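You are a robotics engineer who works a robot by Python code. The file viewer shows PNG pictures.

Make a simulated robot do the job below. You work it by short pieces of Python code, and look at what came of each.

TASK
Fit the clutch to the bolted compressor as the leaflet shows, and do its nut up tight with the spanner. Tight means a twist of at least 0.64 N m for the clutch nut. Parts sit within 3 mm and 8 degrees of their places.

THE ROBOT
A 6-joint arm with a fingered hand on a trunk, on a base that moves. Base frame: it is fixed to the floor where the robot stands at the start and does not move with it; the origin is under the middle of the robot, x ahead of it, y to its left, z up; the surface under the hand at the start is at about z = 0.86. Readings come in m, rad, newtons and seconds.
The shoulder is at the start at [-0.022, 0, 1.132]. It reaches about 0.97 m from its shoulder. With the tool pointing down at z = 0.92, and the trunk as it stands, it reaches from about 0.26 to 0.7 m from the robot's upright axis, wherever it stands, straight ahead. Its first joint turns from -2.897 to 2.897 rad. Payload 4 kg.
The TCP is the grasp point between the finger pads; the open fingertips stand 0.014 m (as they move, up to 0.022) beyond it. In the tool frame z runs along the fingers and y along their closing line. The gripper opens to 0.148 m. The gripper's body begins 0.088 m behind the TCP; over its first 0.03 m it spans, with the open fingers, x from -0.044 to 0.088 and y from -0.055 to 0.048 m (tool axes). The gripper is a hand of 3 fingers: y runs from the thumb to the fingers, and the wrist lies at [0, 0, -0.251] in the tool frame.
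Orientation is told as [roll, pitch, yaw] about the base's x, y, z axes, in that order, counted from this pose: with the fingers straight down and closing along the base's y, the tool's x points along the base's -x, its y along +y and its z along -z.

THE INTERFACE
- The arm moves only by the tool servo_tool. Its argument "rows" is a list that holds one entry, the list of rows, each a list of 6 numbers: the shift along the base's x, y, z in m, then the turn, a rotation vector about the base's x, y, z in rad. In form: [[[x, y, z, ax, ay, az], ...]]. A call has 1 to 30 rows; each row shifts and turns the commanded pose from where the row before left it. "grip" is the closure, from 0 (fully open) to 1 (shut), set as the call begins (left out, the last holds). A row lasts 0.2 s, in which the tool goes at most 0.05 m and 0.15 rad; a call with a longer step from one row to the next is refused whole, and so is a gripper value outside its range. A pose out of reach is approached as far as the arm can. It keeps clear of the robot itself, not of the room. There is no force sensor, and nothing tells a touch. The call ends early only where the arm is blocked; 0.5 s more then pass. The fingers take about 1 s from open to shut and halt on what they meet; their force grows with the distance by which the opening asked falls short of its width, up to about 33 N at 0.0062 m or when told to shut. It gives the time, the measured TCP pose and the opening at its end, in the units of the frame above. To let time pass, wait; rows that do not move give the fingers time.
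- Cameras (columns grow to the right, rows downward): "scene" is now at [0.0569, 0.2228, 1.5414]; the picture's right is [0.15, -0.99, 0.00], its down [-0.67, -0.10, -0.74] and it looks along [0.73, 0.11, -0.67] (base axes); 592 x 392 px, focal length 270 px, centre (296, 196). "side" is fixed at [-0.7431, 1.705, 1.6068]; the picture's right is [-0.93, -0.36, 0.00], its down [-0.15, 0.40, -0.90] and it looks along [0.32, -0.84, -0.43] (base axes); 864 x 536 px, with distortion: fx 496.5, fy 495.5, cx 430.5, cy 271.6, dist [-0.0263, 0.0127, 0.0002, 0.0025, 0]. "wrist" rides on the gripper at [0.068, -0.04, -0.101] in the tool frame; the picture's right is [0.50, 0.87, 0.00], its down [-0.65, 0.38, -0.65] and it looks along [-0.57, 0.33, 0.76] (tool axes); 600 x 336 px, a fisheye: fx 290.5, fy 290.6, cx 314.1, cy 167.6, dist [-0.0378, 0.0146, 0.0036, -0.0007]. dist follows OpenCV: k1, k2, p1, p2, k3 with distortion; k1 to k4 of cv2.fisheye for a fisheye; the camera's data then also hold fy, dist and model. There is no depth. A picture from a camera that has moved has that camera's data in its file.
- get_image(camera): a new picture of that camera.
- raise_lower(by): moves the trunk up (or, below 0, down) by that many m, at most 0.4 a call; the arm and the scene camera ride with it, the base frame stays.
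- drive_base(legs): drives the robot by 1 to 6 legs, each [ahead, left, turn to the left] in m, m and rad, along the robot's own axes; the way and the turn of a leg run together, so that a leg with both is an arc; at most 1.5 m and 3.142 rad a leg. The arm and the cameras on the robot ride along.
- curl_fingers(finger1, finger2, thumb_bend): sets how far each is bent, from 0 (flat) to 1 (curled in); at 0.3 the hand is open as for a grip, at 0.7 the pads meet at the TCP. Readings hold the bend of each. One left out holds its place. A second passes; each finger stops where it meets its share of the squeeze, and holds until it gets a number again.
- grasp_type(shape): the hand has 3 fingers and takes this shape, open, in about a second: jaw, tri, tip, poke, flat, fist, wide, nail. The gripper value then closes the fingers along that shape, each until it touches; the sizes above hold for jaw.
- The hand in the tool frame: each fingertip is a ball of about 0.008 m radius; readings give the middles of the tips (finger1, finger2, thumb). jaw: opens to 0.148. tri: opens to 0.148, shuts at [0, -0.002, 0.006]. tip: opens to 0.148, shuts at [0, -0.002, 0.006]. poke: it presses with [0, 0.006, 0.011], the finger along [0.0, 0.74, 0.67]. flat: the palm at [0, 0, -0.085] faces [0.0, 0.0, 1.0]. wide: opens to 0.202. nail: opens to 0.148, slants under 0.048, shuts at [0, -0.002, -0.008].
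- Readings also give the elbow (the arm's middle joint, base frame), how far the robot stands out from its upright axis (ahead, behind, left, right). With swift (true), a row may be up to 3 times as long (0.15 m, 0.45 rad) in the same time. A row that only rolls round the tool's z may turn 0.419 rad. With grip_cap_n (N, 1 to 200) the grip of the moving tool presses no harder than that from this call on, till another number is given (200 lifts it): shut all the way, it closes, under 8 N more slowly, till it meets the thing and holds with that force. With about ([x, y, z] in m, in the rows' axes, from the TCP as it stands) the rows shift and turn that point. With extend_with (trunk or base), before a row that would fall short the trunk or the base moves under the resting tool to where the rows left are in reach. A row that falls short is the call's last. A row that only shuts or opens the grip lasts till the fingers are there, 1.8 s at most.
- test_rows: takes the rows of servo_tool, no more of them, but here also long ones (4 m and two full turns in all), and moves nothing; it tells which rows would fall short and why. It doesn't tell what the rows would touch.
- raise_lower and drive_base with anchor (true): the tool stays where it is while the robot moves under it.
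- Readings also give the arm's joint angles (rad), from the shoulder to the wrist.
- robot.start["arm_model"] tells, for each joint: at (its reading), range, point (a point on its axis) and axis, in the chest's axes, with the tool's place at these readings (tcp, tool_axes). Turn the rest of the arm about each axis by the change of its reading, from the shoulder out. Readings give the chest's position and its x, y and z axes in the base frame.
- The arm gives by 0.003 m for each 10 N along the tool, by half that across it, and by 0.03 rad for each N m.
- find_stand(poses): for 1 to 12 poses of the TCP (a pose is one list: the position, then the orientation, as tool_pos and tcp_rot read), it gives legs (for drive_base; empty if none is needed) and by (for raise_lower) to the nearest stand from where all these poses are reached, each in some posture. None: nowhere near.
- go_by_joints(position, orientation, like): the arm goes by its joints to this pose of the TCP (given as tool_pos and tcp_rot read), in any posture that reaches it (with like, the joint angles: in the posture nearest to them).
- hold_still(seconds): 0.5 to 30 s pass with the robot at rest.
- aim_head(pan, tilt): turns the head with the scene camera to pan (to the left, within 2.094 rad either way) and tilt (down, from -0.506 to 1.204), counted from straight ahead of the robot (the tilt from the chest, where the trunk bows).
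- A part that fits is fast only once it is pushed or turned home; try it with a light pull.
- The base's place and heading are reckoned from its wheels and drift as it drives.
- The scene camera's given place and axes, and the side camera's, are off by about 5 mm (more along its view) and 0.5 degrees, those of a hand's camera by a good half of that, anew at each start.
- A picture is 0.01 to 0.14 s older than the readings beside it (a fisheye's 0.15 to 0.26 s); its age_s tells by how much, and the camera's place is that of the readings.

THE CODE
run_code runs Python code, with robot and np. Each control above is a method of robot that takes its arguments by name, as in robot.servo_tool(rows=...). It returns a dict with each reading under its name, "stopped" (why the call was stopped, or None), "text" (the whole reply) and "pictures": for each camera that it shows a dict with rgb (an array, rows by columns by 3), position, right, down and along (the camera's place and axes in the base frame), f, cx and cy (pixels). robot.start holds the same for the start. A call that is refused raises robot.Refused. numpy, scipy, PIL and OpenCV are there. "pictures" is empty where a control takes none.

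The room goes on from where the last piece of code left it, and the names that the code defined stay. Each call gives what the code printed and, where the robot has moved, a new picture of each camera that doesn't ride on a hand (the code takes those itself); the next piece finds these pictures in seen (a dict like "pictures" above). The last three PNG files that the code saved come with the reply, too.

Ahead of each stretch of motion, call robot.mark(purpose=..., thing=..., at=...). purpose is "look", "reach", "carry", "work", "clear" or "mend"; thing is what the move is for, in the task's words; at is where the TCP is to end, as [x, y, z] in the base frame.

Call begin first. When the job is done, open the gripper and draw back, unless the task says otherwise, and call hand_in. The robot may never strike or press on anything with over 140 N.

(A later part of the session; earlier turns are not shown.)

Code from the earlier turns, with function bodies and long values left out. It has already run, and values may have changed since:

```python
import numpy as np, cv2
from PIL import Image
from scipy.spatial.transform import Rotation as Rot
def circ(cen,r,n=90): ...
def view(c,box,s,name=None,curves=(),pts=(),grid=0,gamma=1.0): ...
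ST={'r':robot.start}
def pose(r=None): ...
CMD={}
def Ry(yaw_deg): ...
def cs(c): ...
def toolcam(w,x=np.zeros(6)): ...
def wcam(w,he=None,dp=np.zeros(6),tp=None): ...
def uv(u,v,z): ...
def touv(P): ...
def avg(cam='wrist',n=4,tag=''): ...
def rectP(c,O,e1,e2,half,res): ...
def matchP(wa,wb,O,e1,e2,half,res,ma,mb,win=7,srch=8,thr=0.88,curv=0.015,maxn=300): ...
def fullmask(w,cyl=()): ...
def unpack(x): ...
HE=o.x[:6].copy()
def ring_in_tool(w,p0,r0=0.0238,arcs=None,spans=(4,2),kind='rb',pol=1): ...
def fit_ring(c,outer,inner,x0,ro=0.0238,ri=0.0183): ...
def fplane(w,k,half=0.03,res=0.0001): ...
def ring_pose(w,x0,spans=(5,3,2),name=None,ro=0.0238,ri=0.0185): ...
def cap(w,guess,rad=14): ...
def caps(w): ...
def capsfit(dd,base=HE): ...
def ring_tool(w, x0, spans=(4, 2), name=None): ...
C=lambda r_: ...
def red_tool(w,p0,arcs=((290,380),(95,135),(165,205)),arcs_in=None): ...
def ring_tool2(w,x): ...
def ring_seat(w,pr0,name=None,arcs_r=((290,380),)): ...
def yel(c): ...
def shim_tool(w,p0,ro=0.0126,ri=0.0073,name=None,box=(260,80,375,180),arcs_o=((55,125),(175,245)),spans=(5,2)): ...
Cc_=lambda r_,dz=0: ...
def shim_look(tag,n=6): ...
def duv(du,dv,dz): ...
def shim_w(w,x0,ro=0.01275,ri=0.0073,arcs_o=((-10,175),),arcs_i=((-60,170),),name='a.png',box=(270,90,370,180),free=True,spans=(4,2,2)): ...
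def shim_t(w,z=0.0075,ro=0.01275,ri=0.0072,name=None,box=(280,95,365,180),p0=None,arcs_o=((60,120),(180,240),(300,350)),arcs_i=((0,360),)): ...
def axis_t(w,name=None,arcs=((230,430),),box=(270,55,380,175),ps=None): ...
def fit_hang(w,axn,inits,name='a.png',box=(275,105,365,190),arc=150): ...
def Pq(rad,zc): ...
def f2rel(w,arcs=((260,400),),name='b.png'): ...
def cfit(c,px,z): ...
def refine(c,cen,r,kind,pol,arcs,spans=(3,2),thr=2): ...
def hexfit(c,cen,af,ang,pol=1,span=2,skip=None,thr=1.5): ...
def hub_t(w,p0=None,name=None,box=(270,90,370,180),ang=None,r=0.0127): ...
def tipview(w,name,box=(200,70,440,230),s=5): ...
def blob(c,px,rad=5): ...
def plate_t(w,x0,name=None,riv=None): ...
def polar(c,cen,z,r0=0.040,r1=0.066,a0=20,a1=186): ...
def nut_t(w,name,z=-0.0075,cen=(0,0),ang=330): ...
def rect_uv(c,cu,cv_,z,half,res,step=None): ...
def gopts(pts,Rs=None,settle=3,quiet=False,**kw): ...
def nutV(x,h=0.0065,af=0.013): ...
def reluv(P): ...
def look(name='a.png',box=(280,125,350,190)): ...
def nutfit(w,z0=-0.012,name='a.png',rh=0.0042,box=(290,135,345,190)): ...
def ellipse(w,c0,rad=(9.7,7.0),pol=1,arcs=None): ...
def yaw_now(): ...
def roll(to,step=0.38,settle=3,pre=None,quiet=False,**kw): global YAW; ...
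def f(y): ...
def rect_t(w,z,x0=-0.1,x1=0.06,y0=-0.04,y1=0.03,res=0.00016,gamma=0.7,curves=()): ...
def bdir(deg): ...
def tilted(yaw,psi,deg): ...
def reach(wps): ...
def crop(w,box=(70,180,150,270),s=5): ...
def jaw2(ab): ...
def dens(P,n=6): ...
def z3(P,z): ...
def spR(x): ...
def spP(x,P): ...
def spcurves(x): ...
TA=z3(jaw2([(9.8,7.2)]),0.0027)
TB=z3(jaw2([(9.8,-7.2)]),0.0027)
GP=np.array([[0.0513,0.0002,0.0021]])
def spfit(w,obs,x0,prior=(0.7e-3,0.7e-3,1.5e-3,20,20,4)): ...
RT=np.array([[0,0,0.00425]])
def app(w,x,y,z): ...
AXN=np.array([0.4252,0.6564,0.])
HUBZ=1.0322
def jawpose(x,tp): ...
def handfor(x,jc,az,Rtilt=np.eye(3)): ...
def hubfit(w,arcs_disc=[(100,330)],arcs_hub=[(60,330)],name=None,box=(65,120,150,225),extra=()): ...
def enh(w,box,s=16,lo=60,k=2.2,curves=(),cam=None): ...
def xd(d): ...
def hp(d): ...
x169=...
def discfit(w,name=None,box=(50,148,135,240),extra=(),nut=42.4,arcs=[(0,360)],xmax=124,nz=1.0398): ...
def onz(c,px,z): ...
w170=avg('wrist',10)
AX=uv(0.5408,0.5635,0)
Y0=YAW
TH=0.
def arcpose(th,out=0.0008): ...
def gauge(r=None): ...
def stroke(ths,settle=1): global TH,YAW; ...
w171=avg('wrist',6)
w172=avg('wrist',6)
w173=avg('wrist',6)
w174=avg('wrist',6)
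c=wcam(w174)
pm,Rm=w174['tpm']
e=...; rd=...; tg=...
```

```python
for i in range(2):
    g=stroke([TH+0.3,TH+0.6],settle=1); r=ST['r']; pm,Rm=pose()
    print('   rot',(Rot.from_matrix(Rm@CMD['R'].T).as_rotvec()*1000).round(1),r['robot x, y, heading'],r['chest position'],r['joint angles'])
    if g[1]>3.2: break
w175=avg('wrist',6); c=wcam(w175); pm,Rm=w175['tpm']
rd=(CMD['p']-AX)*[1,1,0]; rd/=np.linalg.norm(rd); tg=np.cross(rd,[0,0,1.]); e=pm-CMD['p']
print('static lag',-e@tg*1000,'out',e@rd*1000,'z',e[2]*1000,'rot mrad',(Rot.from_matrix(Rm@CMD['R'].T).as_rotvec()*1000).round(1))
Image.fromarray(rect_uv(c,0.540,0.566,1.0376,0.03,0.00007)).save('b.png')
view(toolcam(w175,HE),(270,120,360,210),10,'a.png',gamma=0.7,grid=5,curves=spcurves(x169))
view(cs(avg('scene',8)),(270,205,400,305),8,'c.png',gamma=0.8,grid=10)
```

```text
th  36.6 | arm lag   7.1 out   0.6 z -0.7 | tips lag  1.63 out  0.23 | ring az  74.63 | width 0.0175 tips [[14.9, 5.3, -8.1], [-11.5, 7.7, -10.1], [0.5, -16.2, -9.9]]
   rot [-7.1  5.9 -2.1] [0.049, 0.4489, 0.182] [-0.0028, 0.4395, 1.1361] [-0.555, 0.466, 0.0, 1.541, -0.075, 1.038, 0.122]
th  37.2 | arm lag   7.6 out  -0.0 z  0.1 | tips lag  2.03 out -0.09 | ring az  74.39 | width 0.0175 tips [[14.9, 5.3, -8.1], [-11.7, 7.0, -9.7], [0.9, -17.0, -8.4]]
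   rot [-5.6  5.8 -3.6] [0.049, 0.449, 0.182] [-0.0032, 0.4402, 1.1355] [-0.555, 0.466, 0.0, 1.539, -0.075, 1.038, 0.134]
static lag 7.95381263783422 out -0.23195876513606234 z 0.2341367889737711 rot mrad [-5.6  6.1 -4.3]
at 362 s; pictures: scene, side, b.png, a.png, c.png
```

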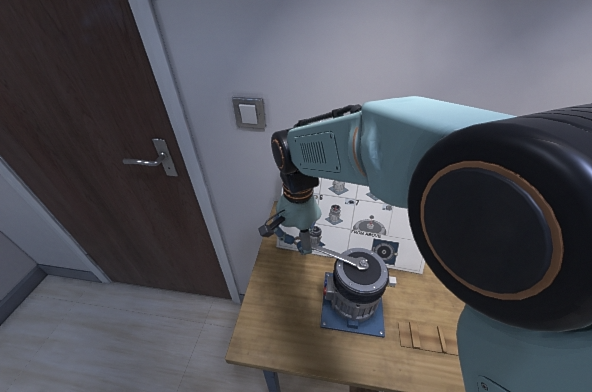

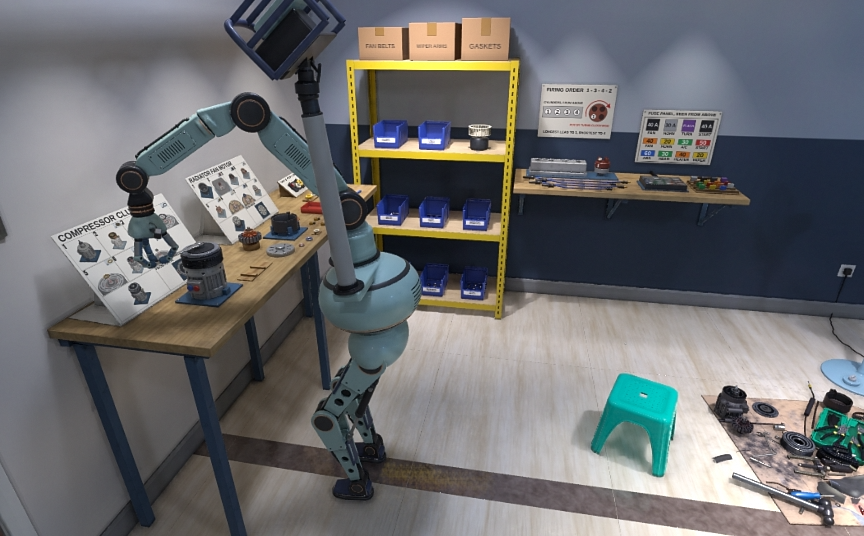

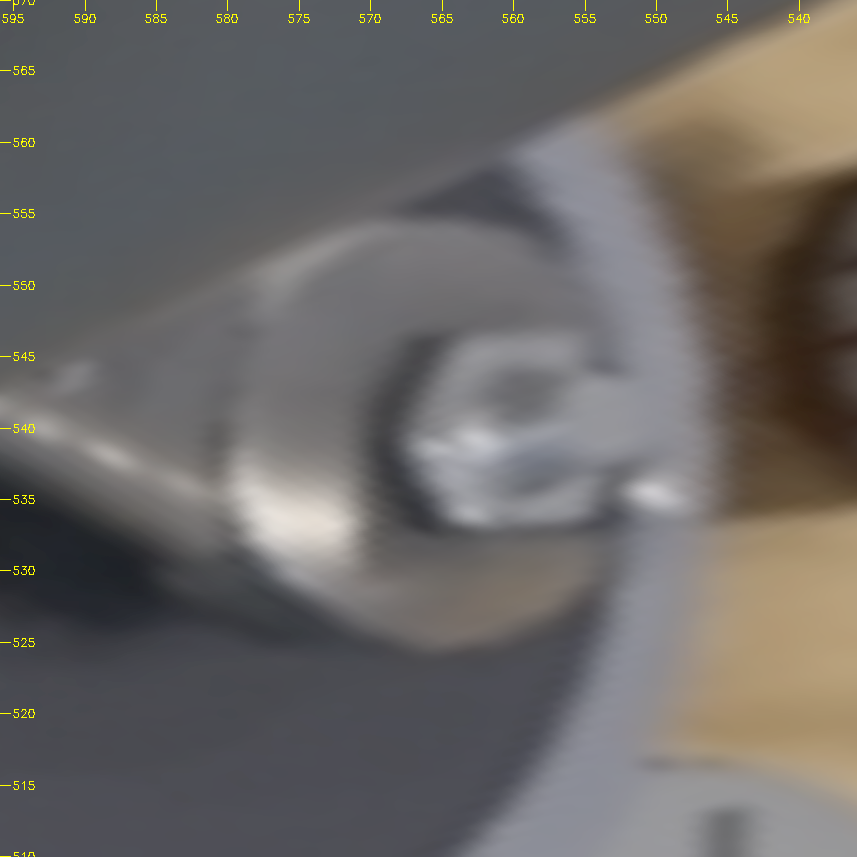

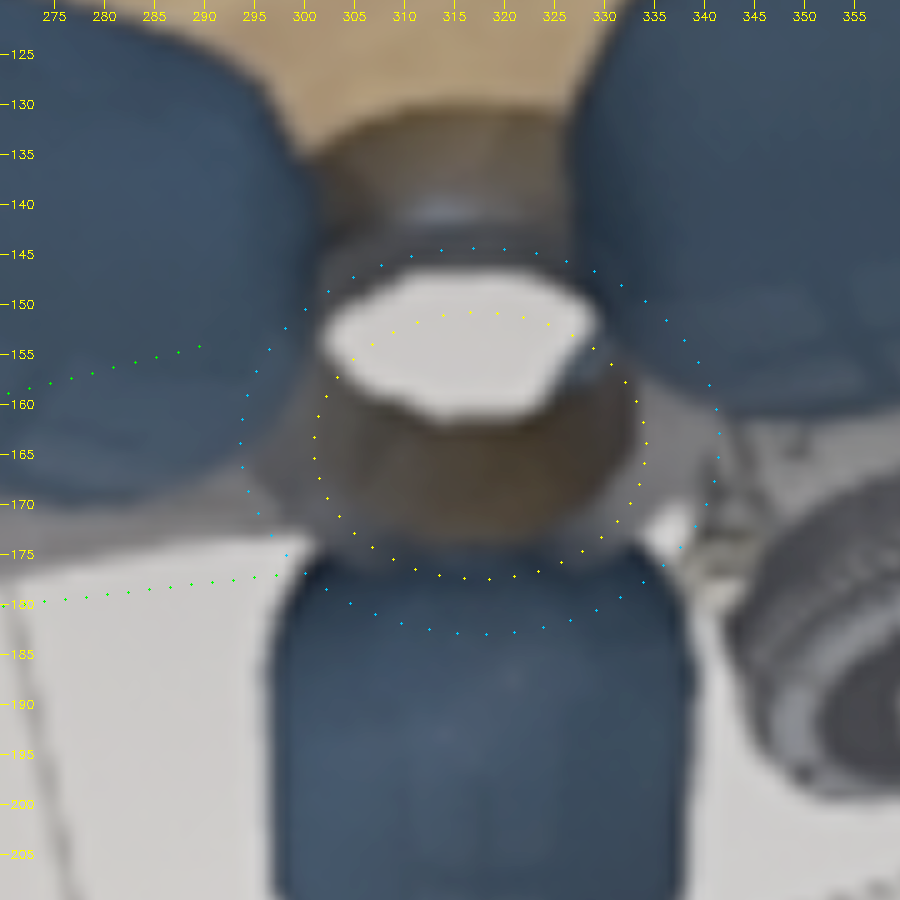

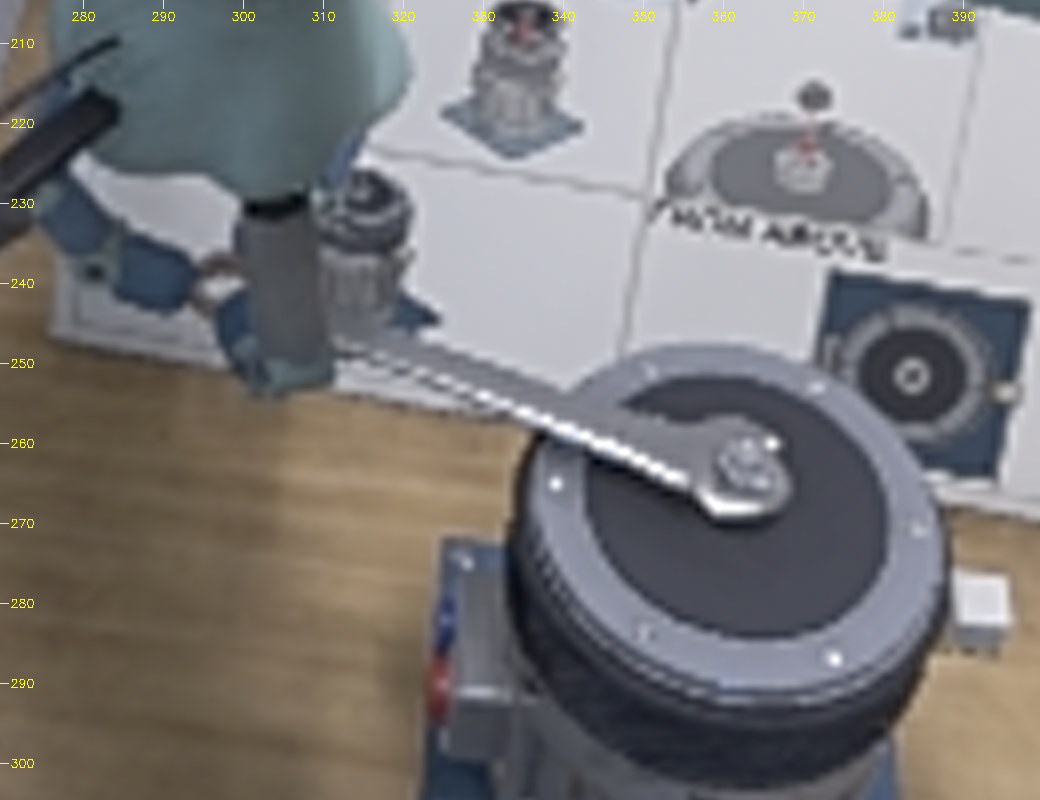

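```python
pU,RU=arcpose(31.0); off=bdir(90.5)
pE=pU+off*0.0155+[0,0,0.012]
robot.mark(purpose='clear',thing='spanner off the clutch nut',at=[float(a) for a in pE])
L=[arcpose(t) for t in (36.4,34.6,32.6,31.3,31.0)]
pts=[l[0] for l in L]+[pU+off*0.0155*f+[0,0,0.012*z] for f,z in [(0.1,0),(0.3,0.05),(0.55,0.2),(0.8,0.5),(0.95,0.85),(1,1)]]; Rs=[l[1] for l in L]+[RU]*6
gopts(pts,Rs,settle=2); TH=31.0; YAW=Y0-TH; print(ST['r']['fingertips'])
w176=avg('wrist',8); c=wcam(w176); tc=toolcam(w176,HE)
Image.fromarray(enh(w176,(65,150,135,230),12,lo=60,k=2.0)).save('a.png')
view(tc,(190,120,360,210),6,'b.png',gamma=0.7,grid=10,curves=spcurves(x169))
view(cs(avg('scene',8)),(270,205,400,305),8,'c.png',gamma=0.8,grid=10)
```

```text
t: 364.7 | tool_pos: [0.4288, 0.82, 1.0423] | tcp_rot: [-0.005, -0.006, -0.824] | width: 0.0166 | bend: [0.72, 0.72, 0.58] | joint angles: [-0.597, 0.45, 0.0, 1.531, -0.086, 1.063, 0.073] | robot x, y, heading: [0.0491, 0.449, 0.182] | stopped: None
   err mm [ 0.7 -2.1 -0.2] rot mrad [-8. -0. -8.]
[[0.0138, 0.0056, -0.0083], [-0.0133, 0.0079, -0.009], [0.0002, -0.0163, -0.0099]]
at 365 s; pictures: scene, side, a.png, b.png, c.png
```

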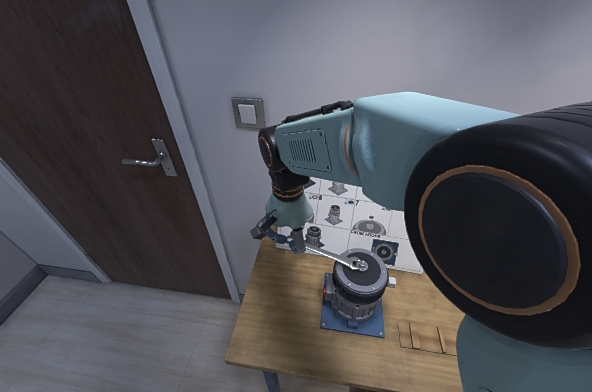

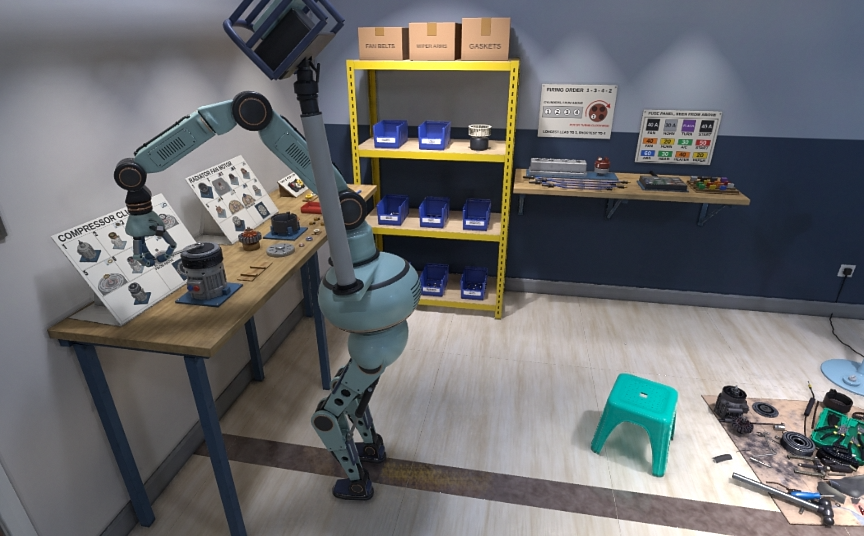

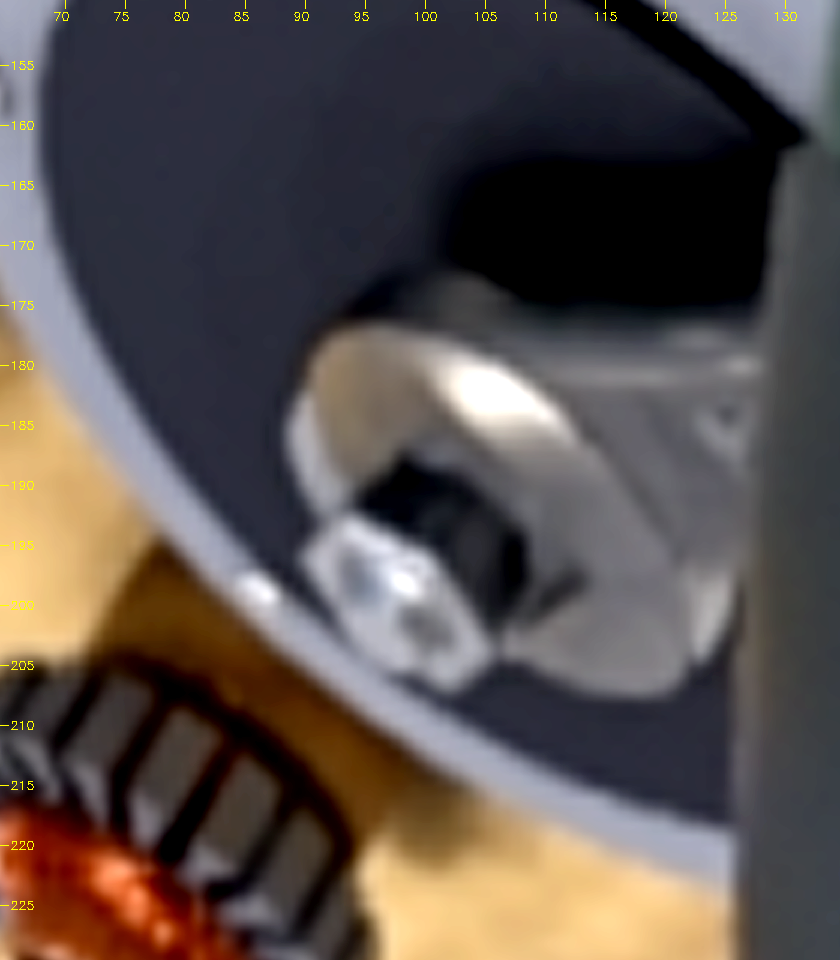

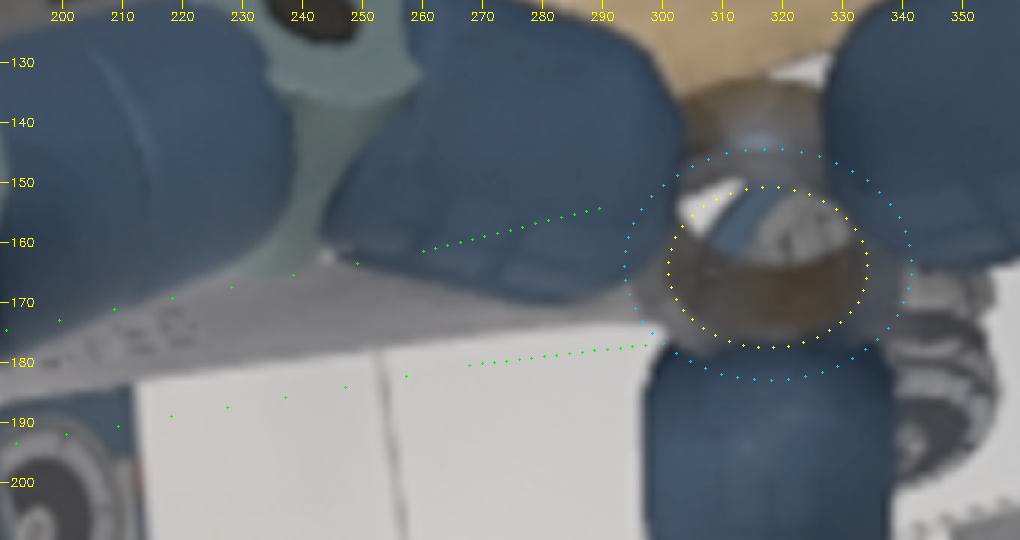

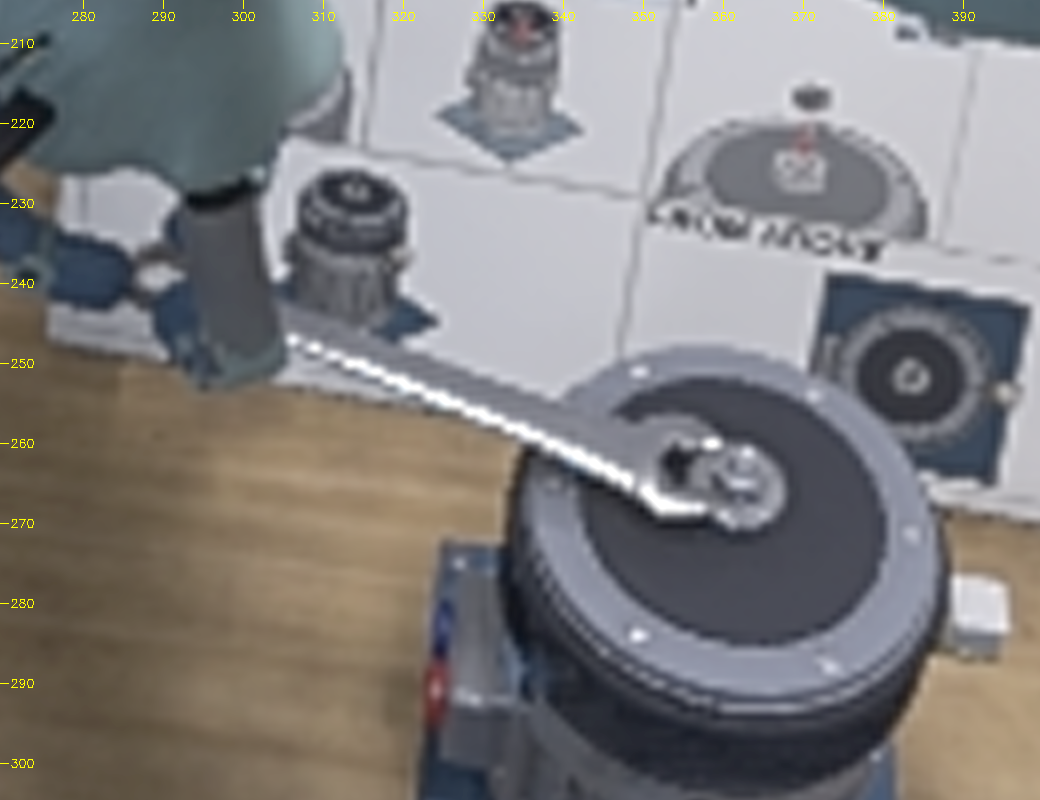

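```python
x176=spfit(w176,[(TB,(93.6,190.8)),(TA,(107.3,204.3)),(RT,(316.3,162.8)),(GP,(218.5,174.0))],[-0.0005,0.0,-0.0045,227.3,4,3],prior=(1e-3,1e-3,1.5e-3,20,20,6))
j,az,pit=jawpose(x176,w176['tpm']); print(touv(j),az,pit,'ring',touv(w176['tpm'][0]+w176['tpm'][1]@x176[:3]),YAW)
view(tc,(70,120,360,225),4,'a.png',gamma=0.7,grid=10,curves=spcurves(x176))
s=cs(avg('scene',6))
YE=-107+10.8-180+x176[3]; print('yaw at the end',YE)
xe=x176.copy(); xe[4]=0; xe[5]=0
ringE=uv(0.598,0.396,0.8643); pE=ringE-Ry(YE)@xe[:3]; print(touv(pE))
C=[pE+k@Ry(YE).T for k in spcurves(xe)]
view(s,(380,230,560,392),6,'b.png',gamma=0.8,grid=10,curves=C)
print(reach([(CMD['p']+[0,0,0.07],CMD['R']),(np.r_[pE[:2],1.11],Ry(YE)),(pE,Ry(YE))]))
```

```text
fit [-1.2  0.5 -3.1] [226.5   4.3   2.1] res [ 0.3  0.1 -0.1 -0.   0.5  0.  -0.7 -0.1]
[0.5401 0.5752 1.0357] -88.99778136116078 -3.217843923322129 ring [0.5752 0.7237 1.046 ] -46.7621875497294
yaw at the end -49.68552621428739
[0.5969 0.3968 0.8612]
every row is in reach
True
at 365 s; pictures: scene, side, a.png, b.png
```

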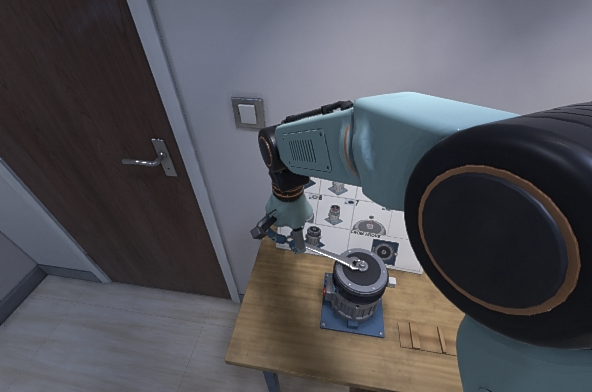

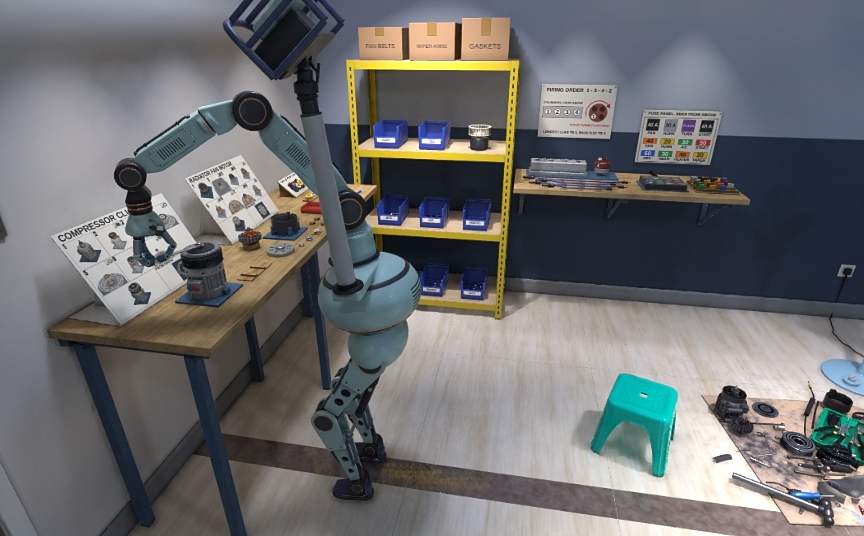

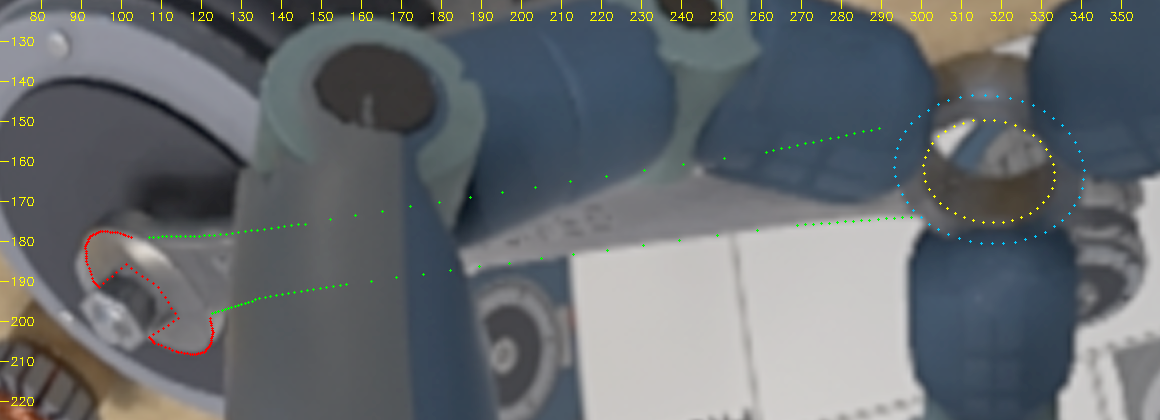

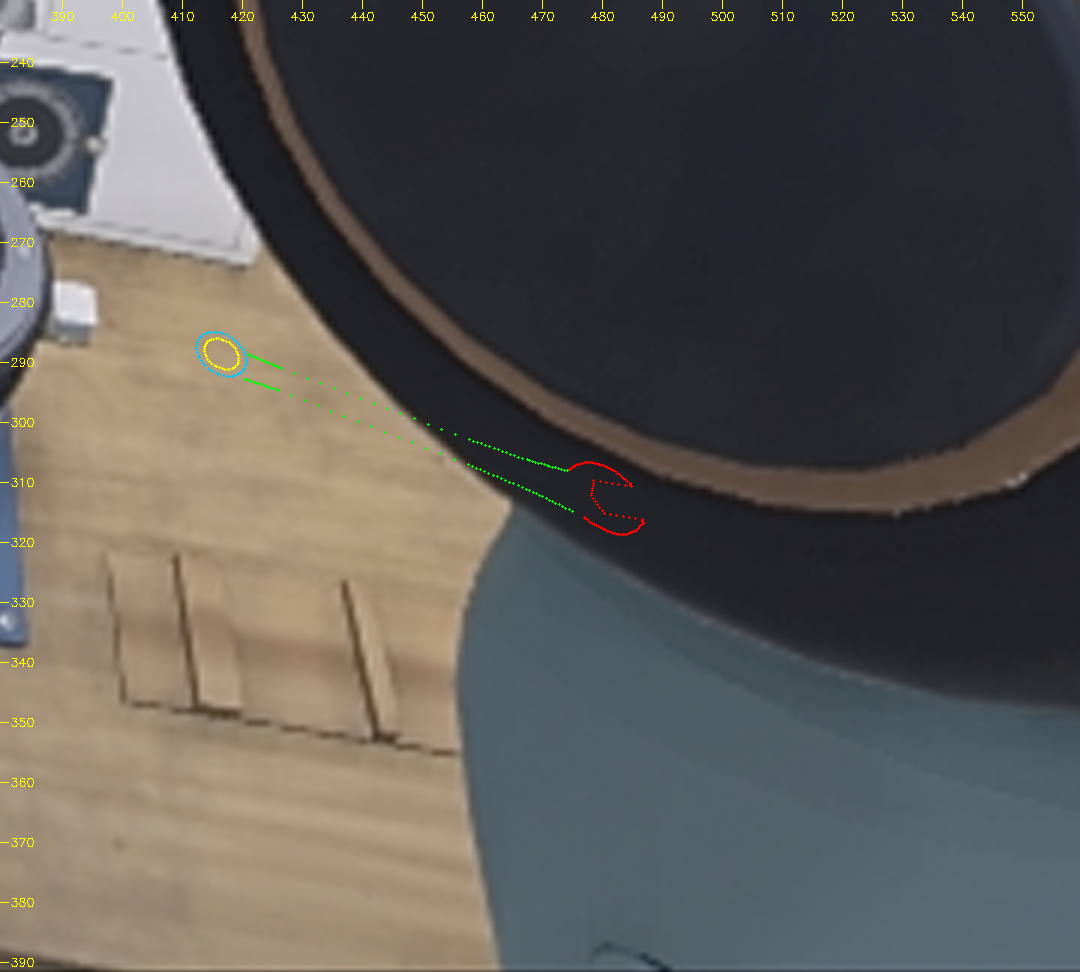

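```python
robot.mark(purpose='carry',thing='spanner',at=[float(a) for a in pE])
p0=CMD['p'].copy(); n=6
gopts([p0+np.array([0,0,0.030])*(1-np.cos(np.pi*(i+1)/n))/2 for i in range(n)],settle=1); print(ST['r']['fingertips'])
w177=avg('wrist',4); c=wcam(w177); tc=toolcam(w177,HE)
Image.fromarray(enh(w177,(65,125,145,215),11,lo=60,k=2.0)).save('a.png')
view(tc,(190,120,360,210),6,'b.png',gamma=0.7,grid=10,curves=spcurves(x176))
view(cs(avg('scene',4)),(270,205,400,305),8,'c.png',gamma=0.8,grid=10)
```

```text
t: 366.4 | tool_pos: [0.428, 0.8193, 1.0718] | tcp_rot: [0.0, -0.004, -0.824] | width: 0.0161 | bend: [0.73, 0.72, 0.59] | joint angles: [-0.599, 0.421, 0.0, 1.491, -0.08, 1.131, 0.07] | robot x, y, heading: [0.0491, 0.449, 0.182] | stopped: None
   err mm [-0.1 -2.8 -0.7] rot mrad [-3. -3. -8.]
[[0.0123, 0.0049, -0.0105], [-0.0133, 0.0079, -0.009], [-0.0006, -0.0144, -0.0089]]
at 366 s; pictures: scene, side, a.png, b.png, c.png
```

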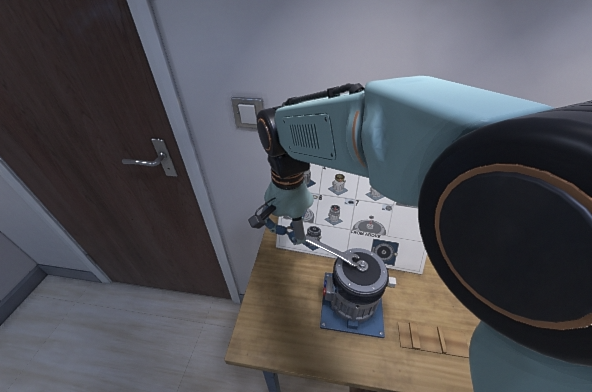

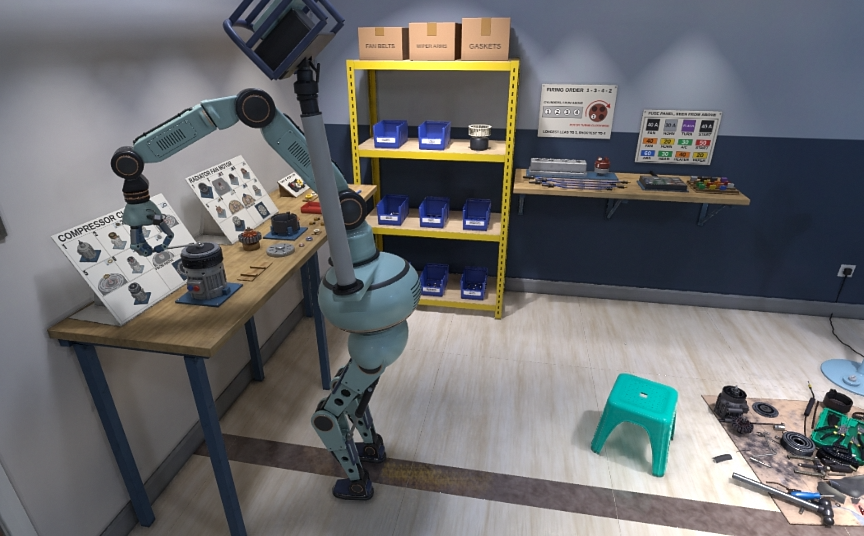

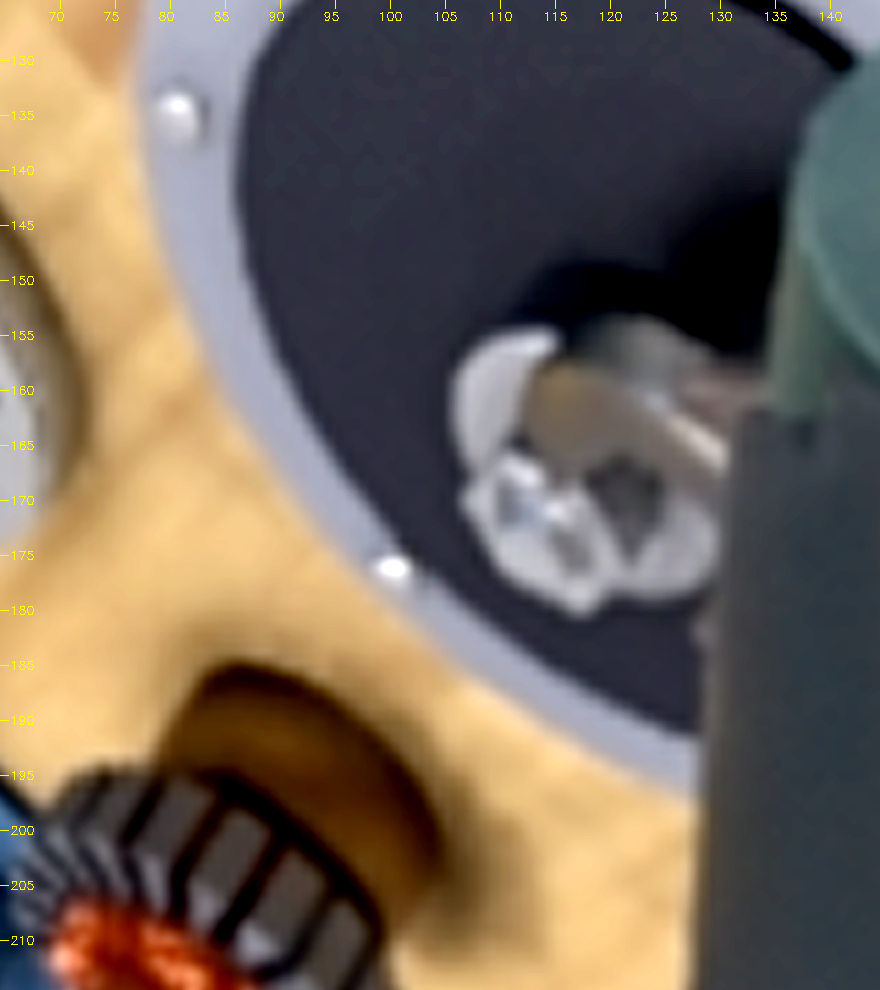

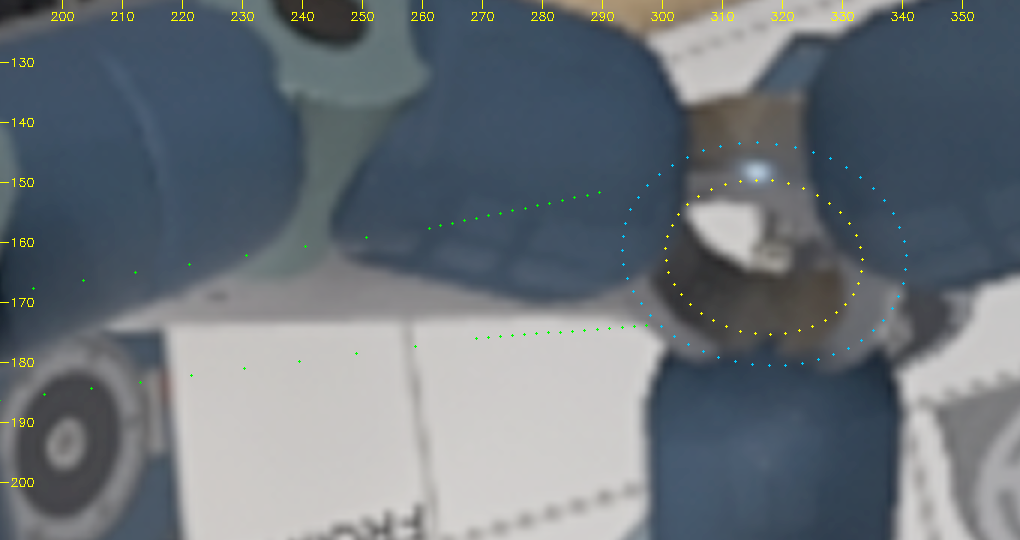

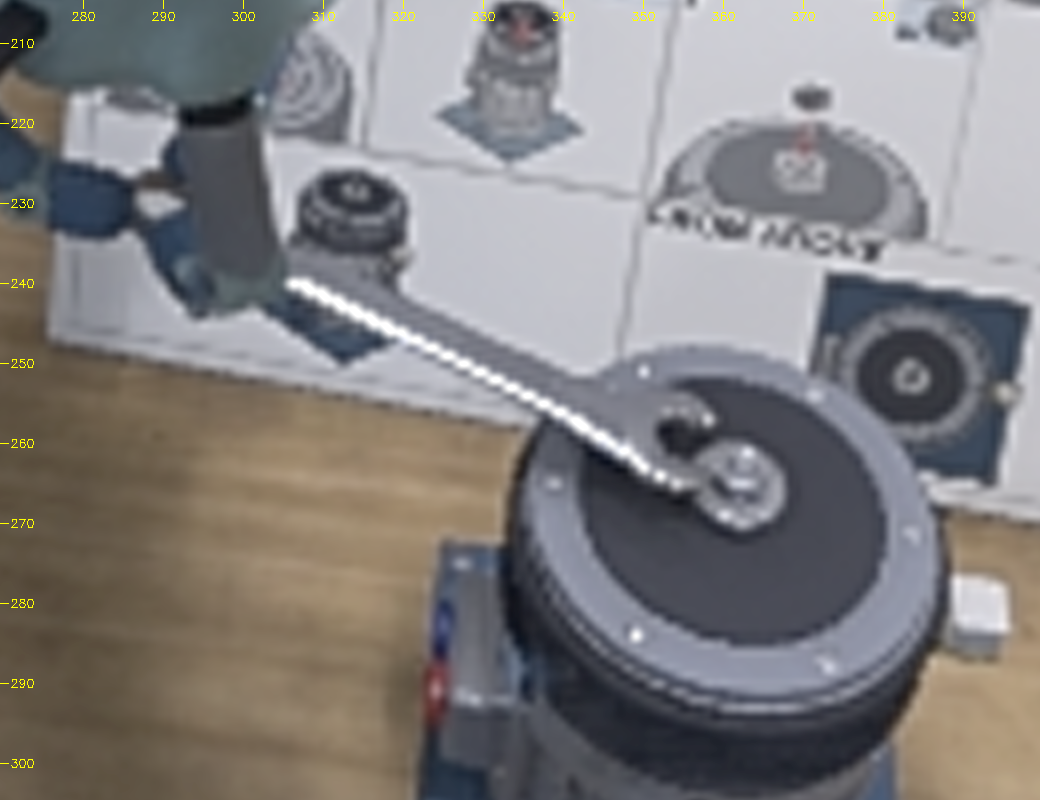

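```python
w177=avg('wrist',10); c=wcam(w177); tc=toolcam(w177,HE)
x177=spfit(w177,[(TB,(116.0,167.8)),(RT,(314.3,165.5)),(GP,(225.5,169.3))],[-0.0015,0.0,-0.005,225,14,2],prior=(1e-3,1e-3,1.5e-3,20,20,5))
j,az,pit=jawpose(x177,w177['tpm']); pt,Rt=w177['tpm']; print(touv(j),az,pit,'ring',touv(pt+Rt@x177[:3]))
print('tips low',[touv(pt+Rt@spP(x177,T_*[1,1,-1])[0]) for T_ in (TA,TB)])
view(tc,(90,120,360,215),4.4,'a.png',gamma=0.7,grid=10,curves=spcurves(x177))
s=cs(avg('scene',8))
view(s,(325,235,385,285),16,'b.png',gamma=0.8,grid=5,curves=[pt+k@Rt.T for k in spcurves(x177)]+[circ(AXN+[0,0,HUBZ],0.0123,50)])
view(s,(325,235,385,285),16,'c.png',gamma=0.8,grid=5)
```

```text
fit [-2.7  1.5 -4.6] [225.5  14.6  12.8] res [ 0.4  1.1  0.6  1.2 -1.1 -2.3]
[0.5456 0.5779 1.0394] -88.14991664395126 -10.465860216923272 ring [0.5773 0.7228 1.0767]
tips low [array([0.5536, 0.5686, 1.037 ]), array([0.5398, 0.5689, 1.0331])]
at 366 s; pictures: a.png, b.png, c.png
```

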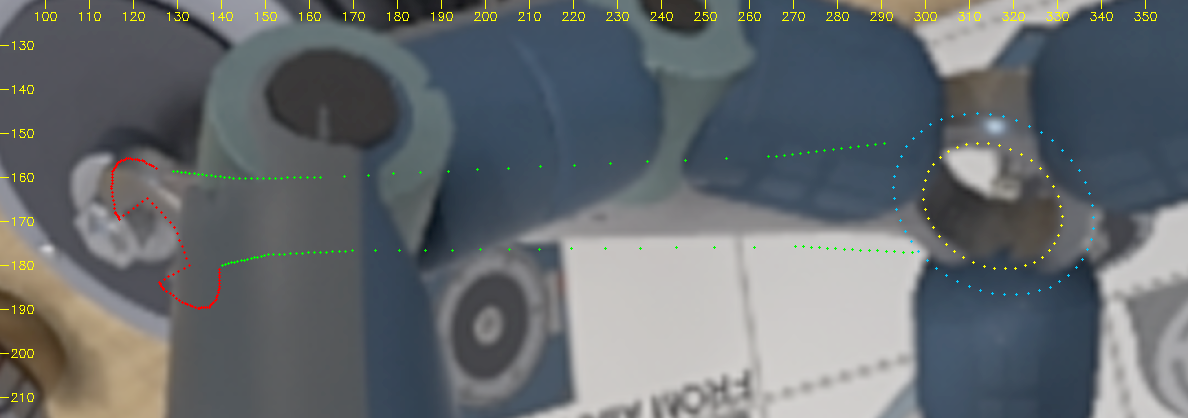

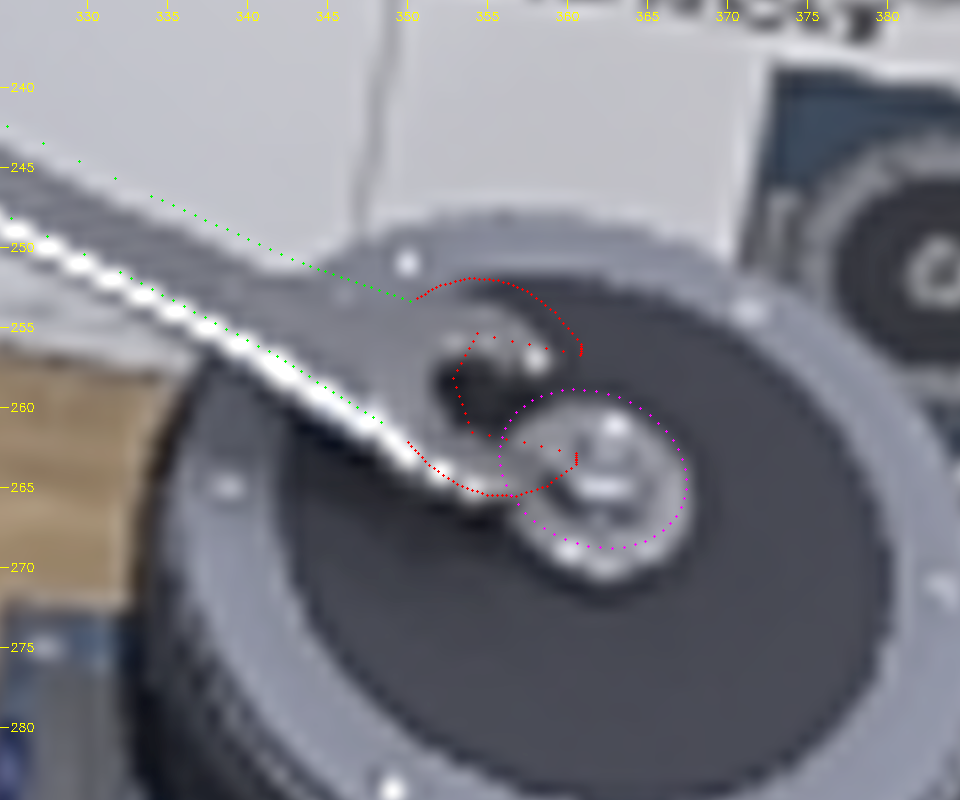

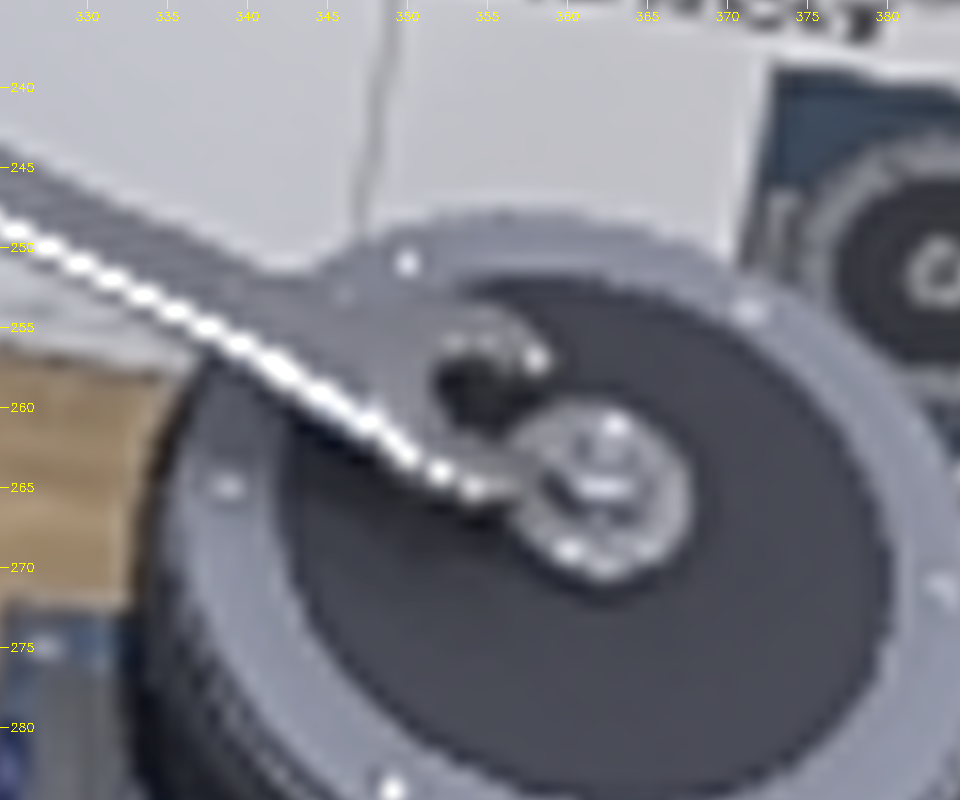

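```python
p0=CMD['p'].copy(); n=6
gopts([p0+np.array([0,0,0.024])*(1-np.cos(np.pi*(i+1)/n))/2 for i in range(n)],settle=1); print(ST['r']['fingertips'])
w178=avg('wrist',4); c=wcam(w178); tc=toolcam(w178,HE); pt,Rt=w178['tpm']
view(tc,(90,100,360,215),4.4,'a.png',gamma=0.7,grid=10,curves=spcurves(x177))
s=cs(avg('scene',4))
view(s,(270,205,400,305),8,'b.png',gamma=0.8,grid=10,curves=[pt+k@Rt.T for k in spcurves(x177)]+[circ(AXN+[0,0,HUBZ],0.0123,50)])
```

```text
t: 368.0 | tool_pos: [0.4292, 0.8223, 1.0968] | tcp_rot: [0.0, -0.004, -0.824] | width: 0.016 | bend: [0.73, 0.72, 0.59] | joint angles: [-0.604, 0.401, 0.0, 1.449, -0.079, 1.19, 0.068] | robot x, y, heading: [0.0491, 0.4489, 0.182] | stopped: None
   err mm [1.1 0.2 0.3] rot mrad [-3. -3. -8.]
[[0.0123, 0.0049, -0.0105], [-0.0128, 0.009, -0.0093], [-0.0002, -0.0153, -0.01]]
at 368 s; pictures: scene, side, a.png, b.png
```

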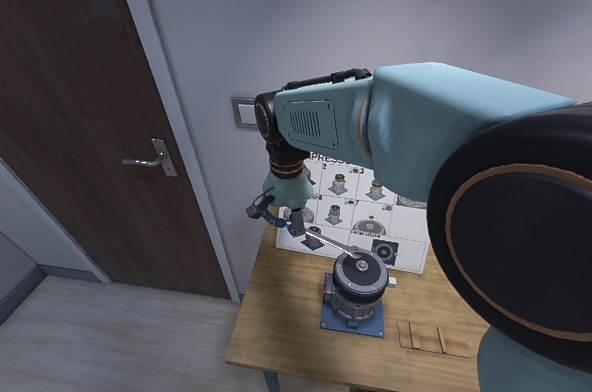

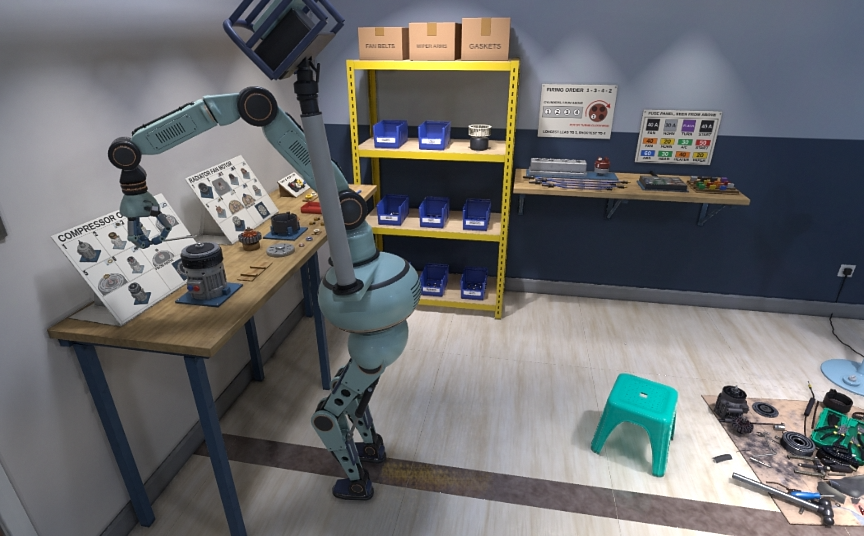

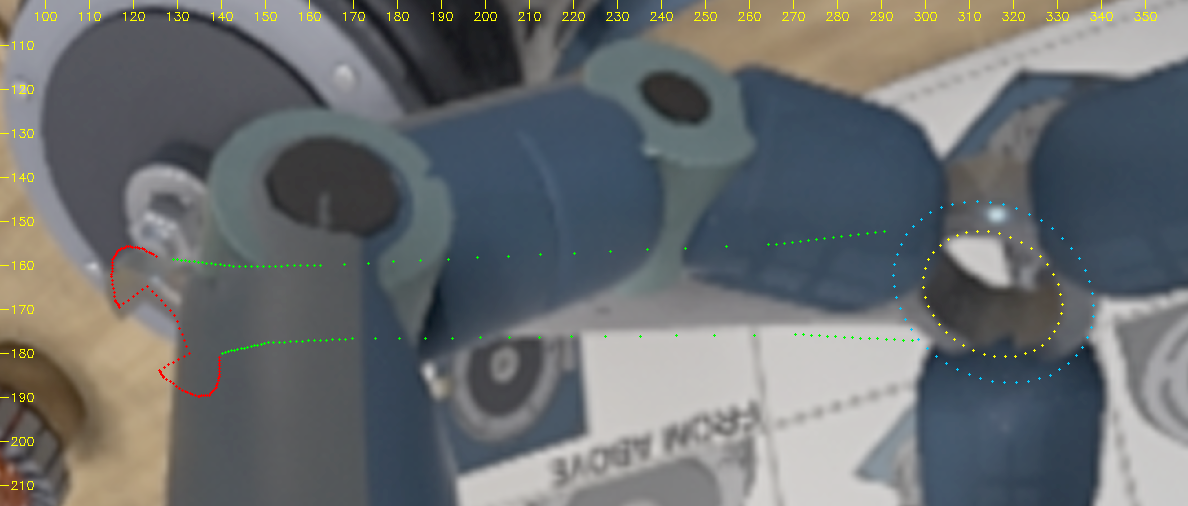

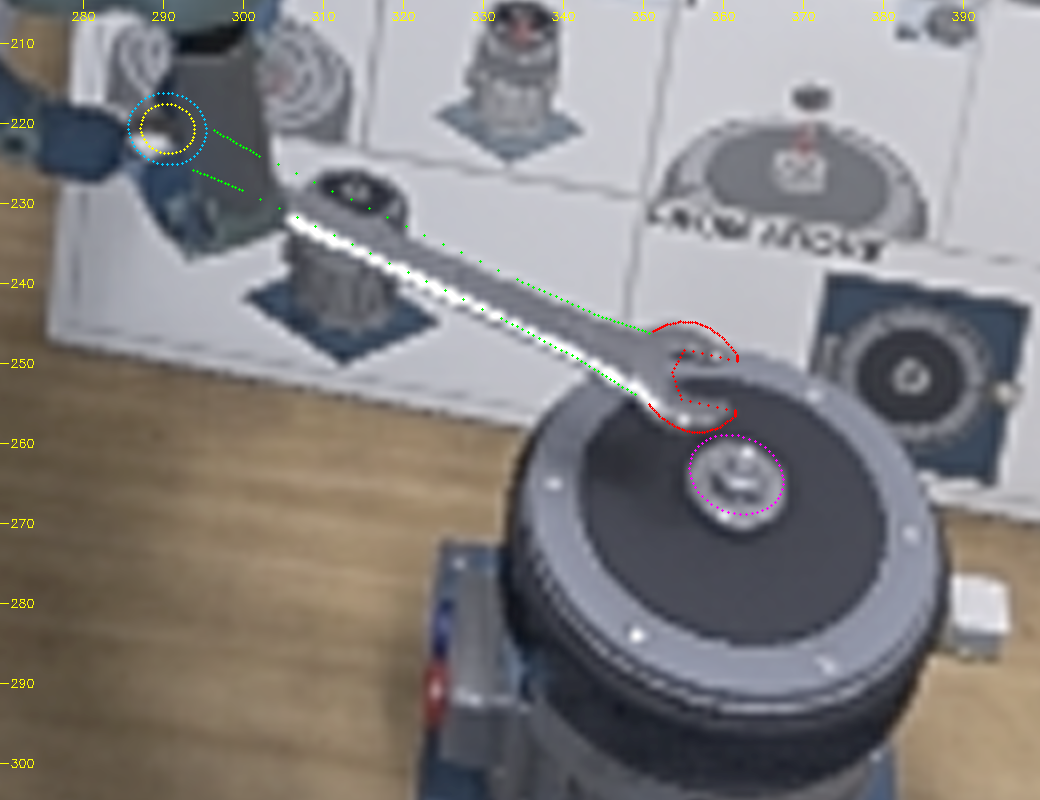

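```python
YE=-51.0; p0=CMD['p'].copy(); pE=uv(0.598,0.398,0.861)
mj=lambda s:(lambda t:10*t**3-15*t**4+6*t**5)(np.clip(s,0,1))
pts=[];Rs=[]
for i in range(1,27):
    f=mj(i/18); z=p0[2]+0.010*mj(i/6)+(0.925-p0[2]-0.010)*mj((i-11.5)/14.5)
    pts.append(np.r_[p0[:2]+(pE[:2]-p0[:2])*f,z]); Rs.append(Ry(YAW+(YE-YAW)*f))
print([tuple(touv(p)[1:].round(3)) for p in pts[8:22:2]])
if reach([(pts[i],Rs[i]) for i in (6,12,17,25)]):
    gopts(pts,Rs,settle=1); YAW=YE; print(ST['r']['fingertips'])
w179=avg('wrist',4); c=wcam(w179); tc=toolcam(w179,HE); pt,Rt=w179['tpm']; print(touv(pt))
view(tc,(0,0,600,336),2,'a.png',gamma=0.7,grid=20,curves=spcurves(x177))
s=cs(avg('scene',4))
view(s,(320,180,560,380),5,'b.png',gamma=0.8,grid=10,curves=[pt+k@Rt.T for k in spcurves(x177)])
view(avg('side',4),(150,170,310,310),7,'c.png',gamma=0.8,grid=10)
```

```text
[(np.float64(0.562), np.float64(1.106)), (np.float64(0.496), np.float64(1.106)), (np.float64(0.442), np.float64(1.105)), (np.float64(0.41), np.float64(1.089)), (np.float64(0.399), np.float64(1.055)), (np.float64(0.398), np.float64(1.01)), (np.float64(0.398), np.float64(0.966))]
every row is in reach
t: 373.4 | tool_pos: [0.512, 0.503, 0.9249] | tcp_rot: [-0.001, -0.003, -0.895] | width: 0.0156 | bend: [0.72, 0.72, 0.59] | joint angles: [0.065, 0.469, 0.0, 1.876, 0.007, 0.67, -0.559] | robot x, y, heading: [0.0491, 0.449, 0.182] | stopped: None
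   err mm [-0.6 -0.3 -0.1] rot mrad [-3. -1. -5.]
[[0.013, 0.0058, -0.0079], [-0.0128, 0.0091, -0.0101], [0.0, -0.0138, -0.0104]]
[0.5976 0.397  0.9244]
at 373 s; pictures: scene, side, a.png, b.png, c.png
```

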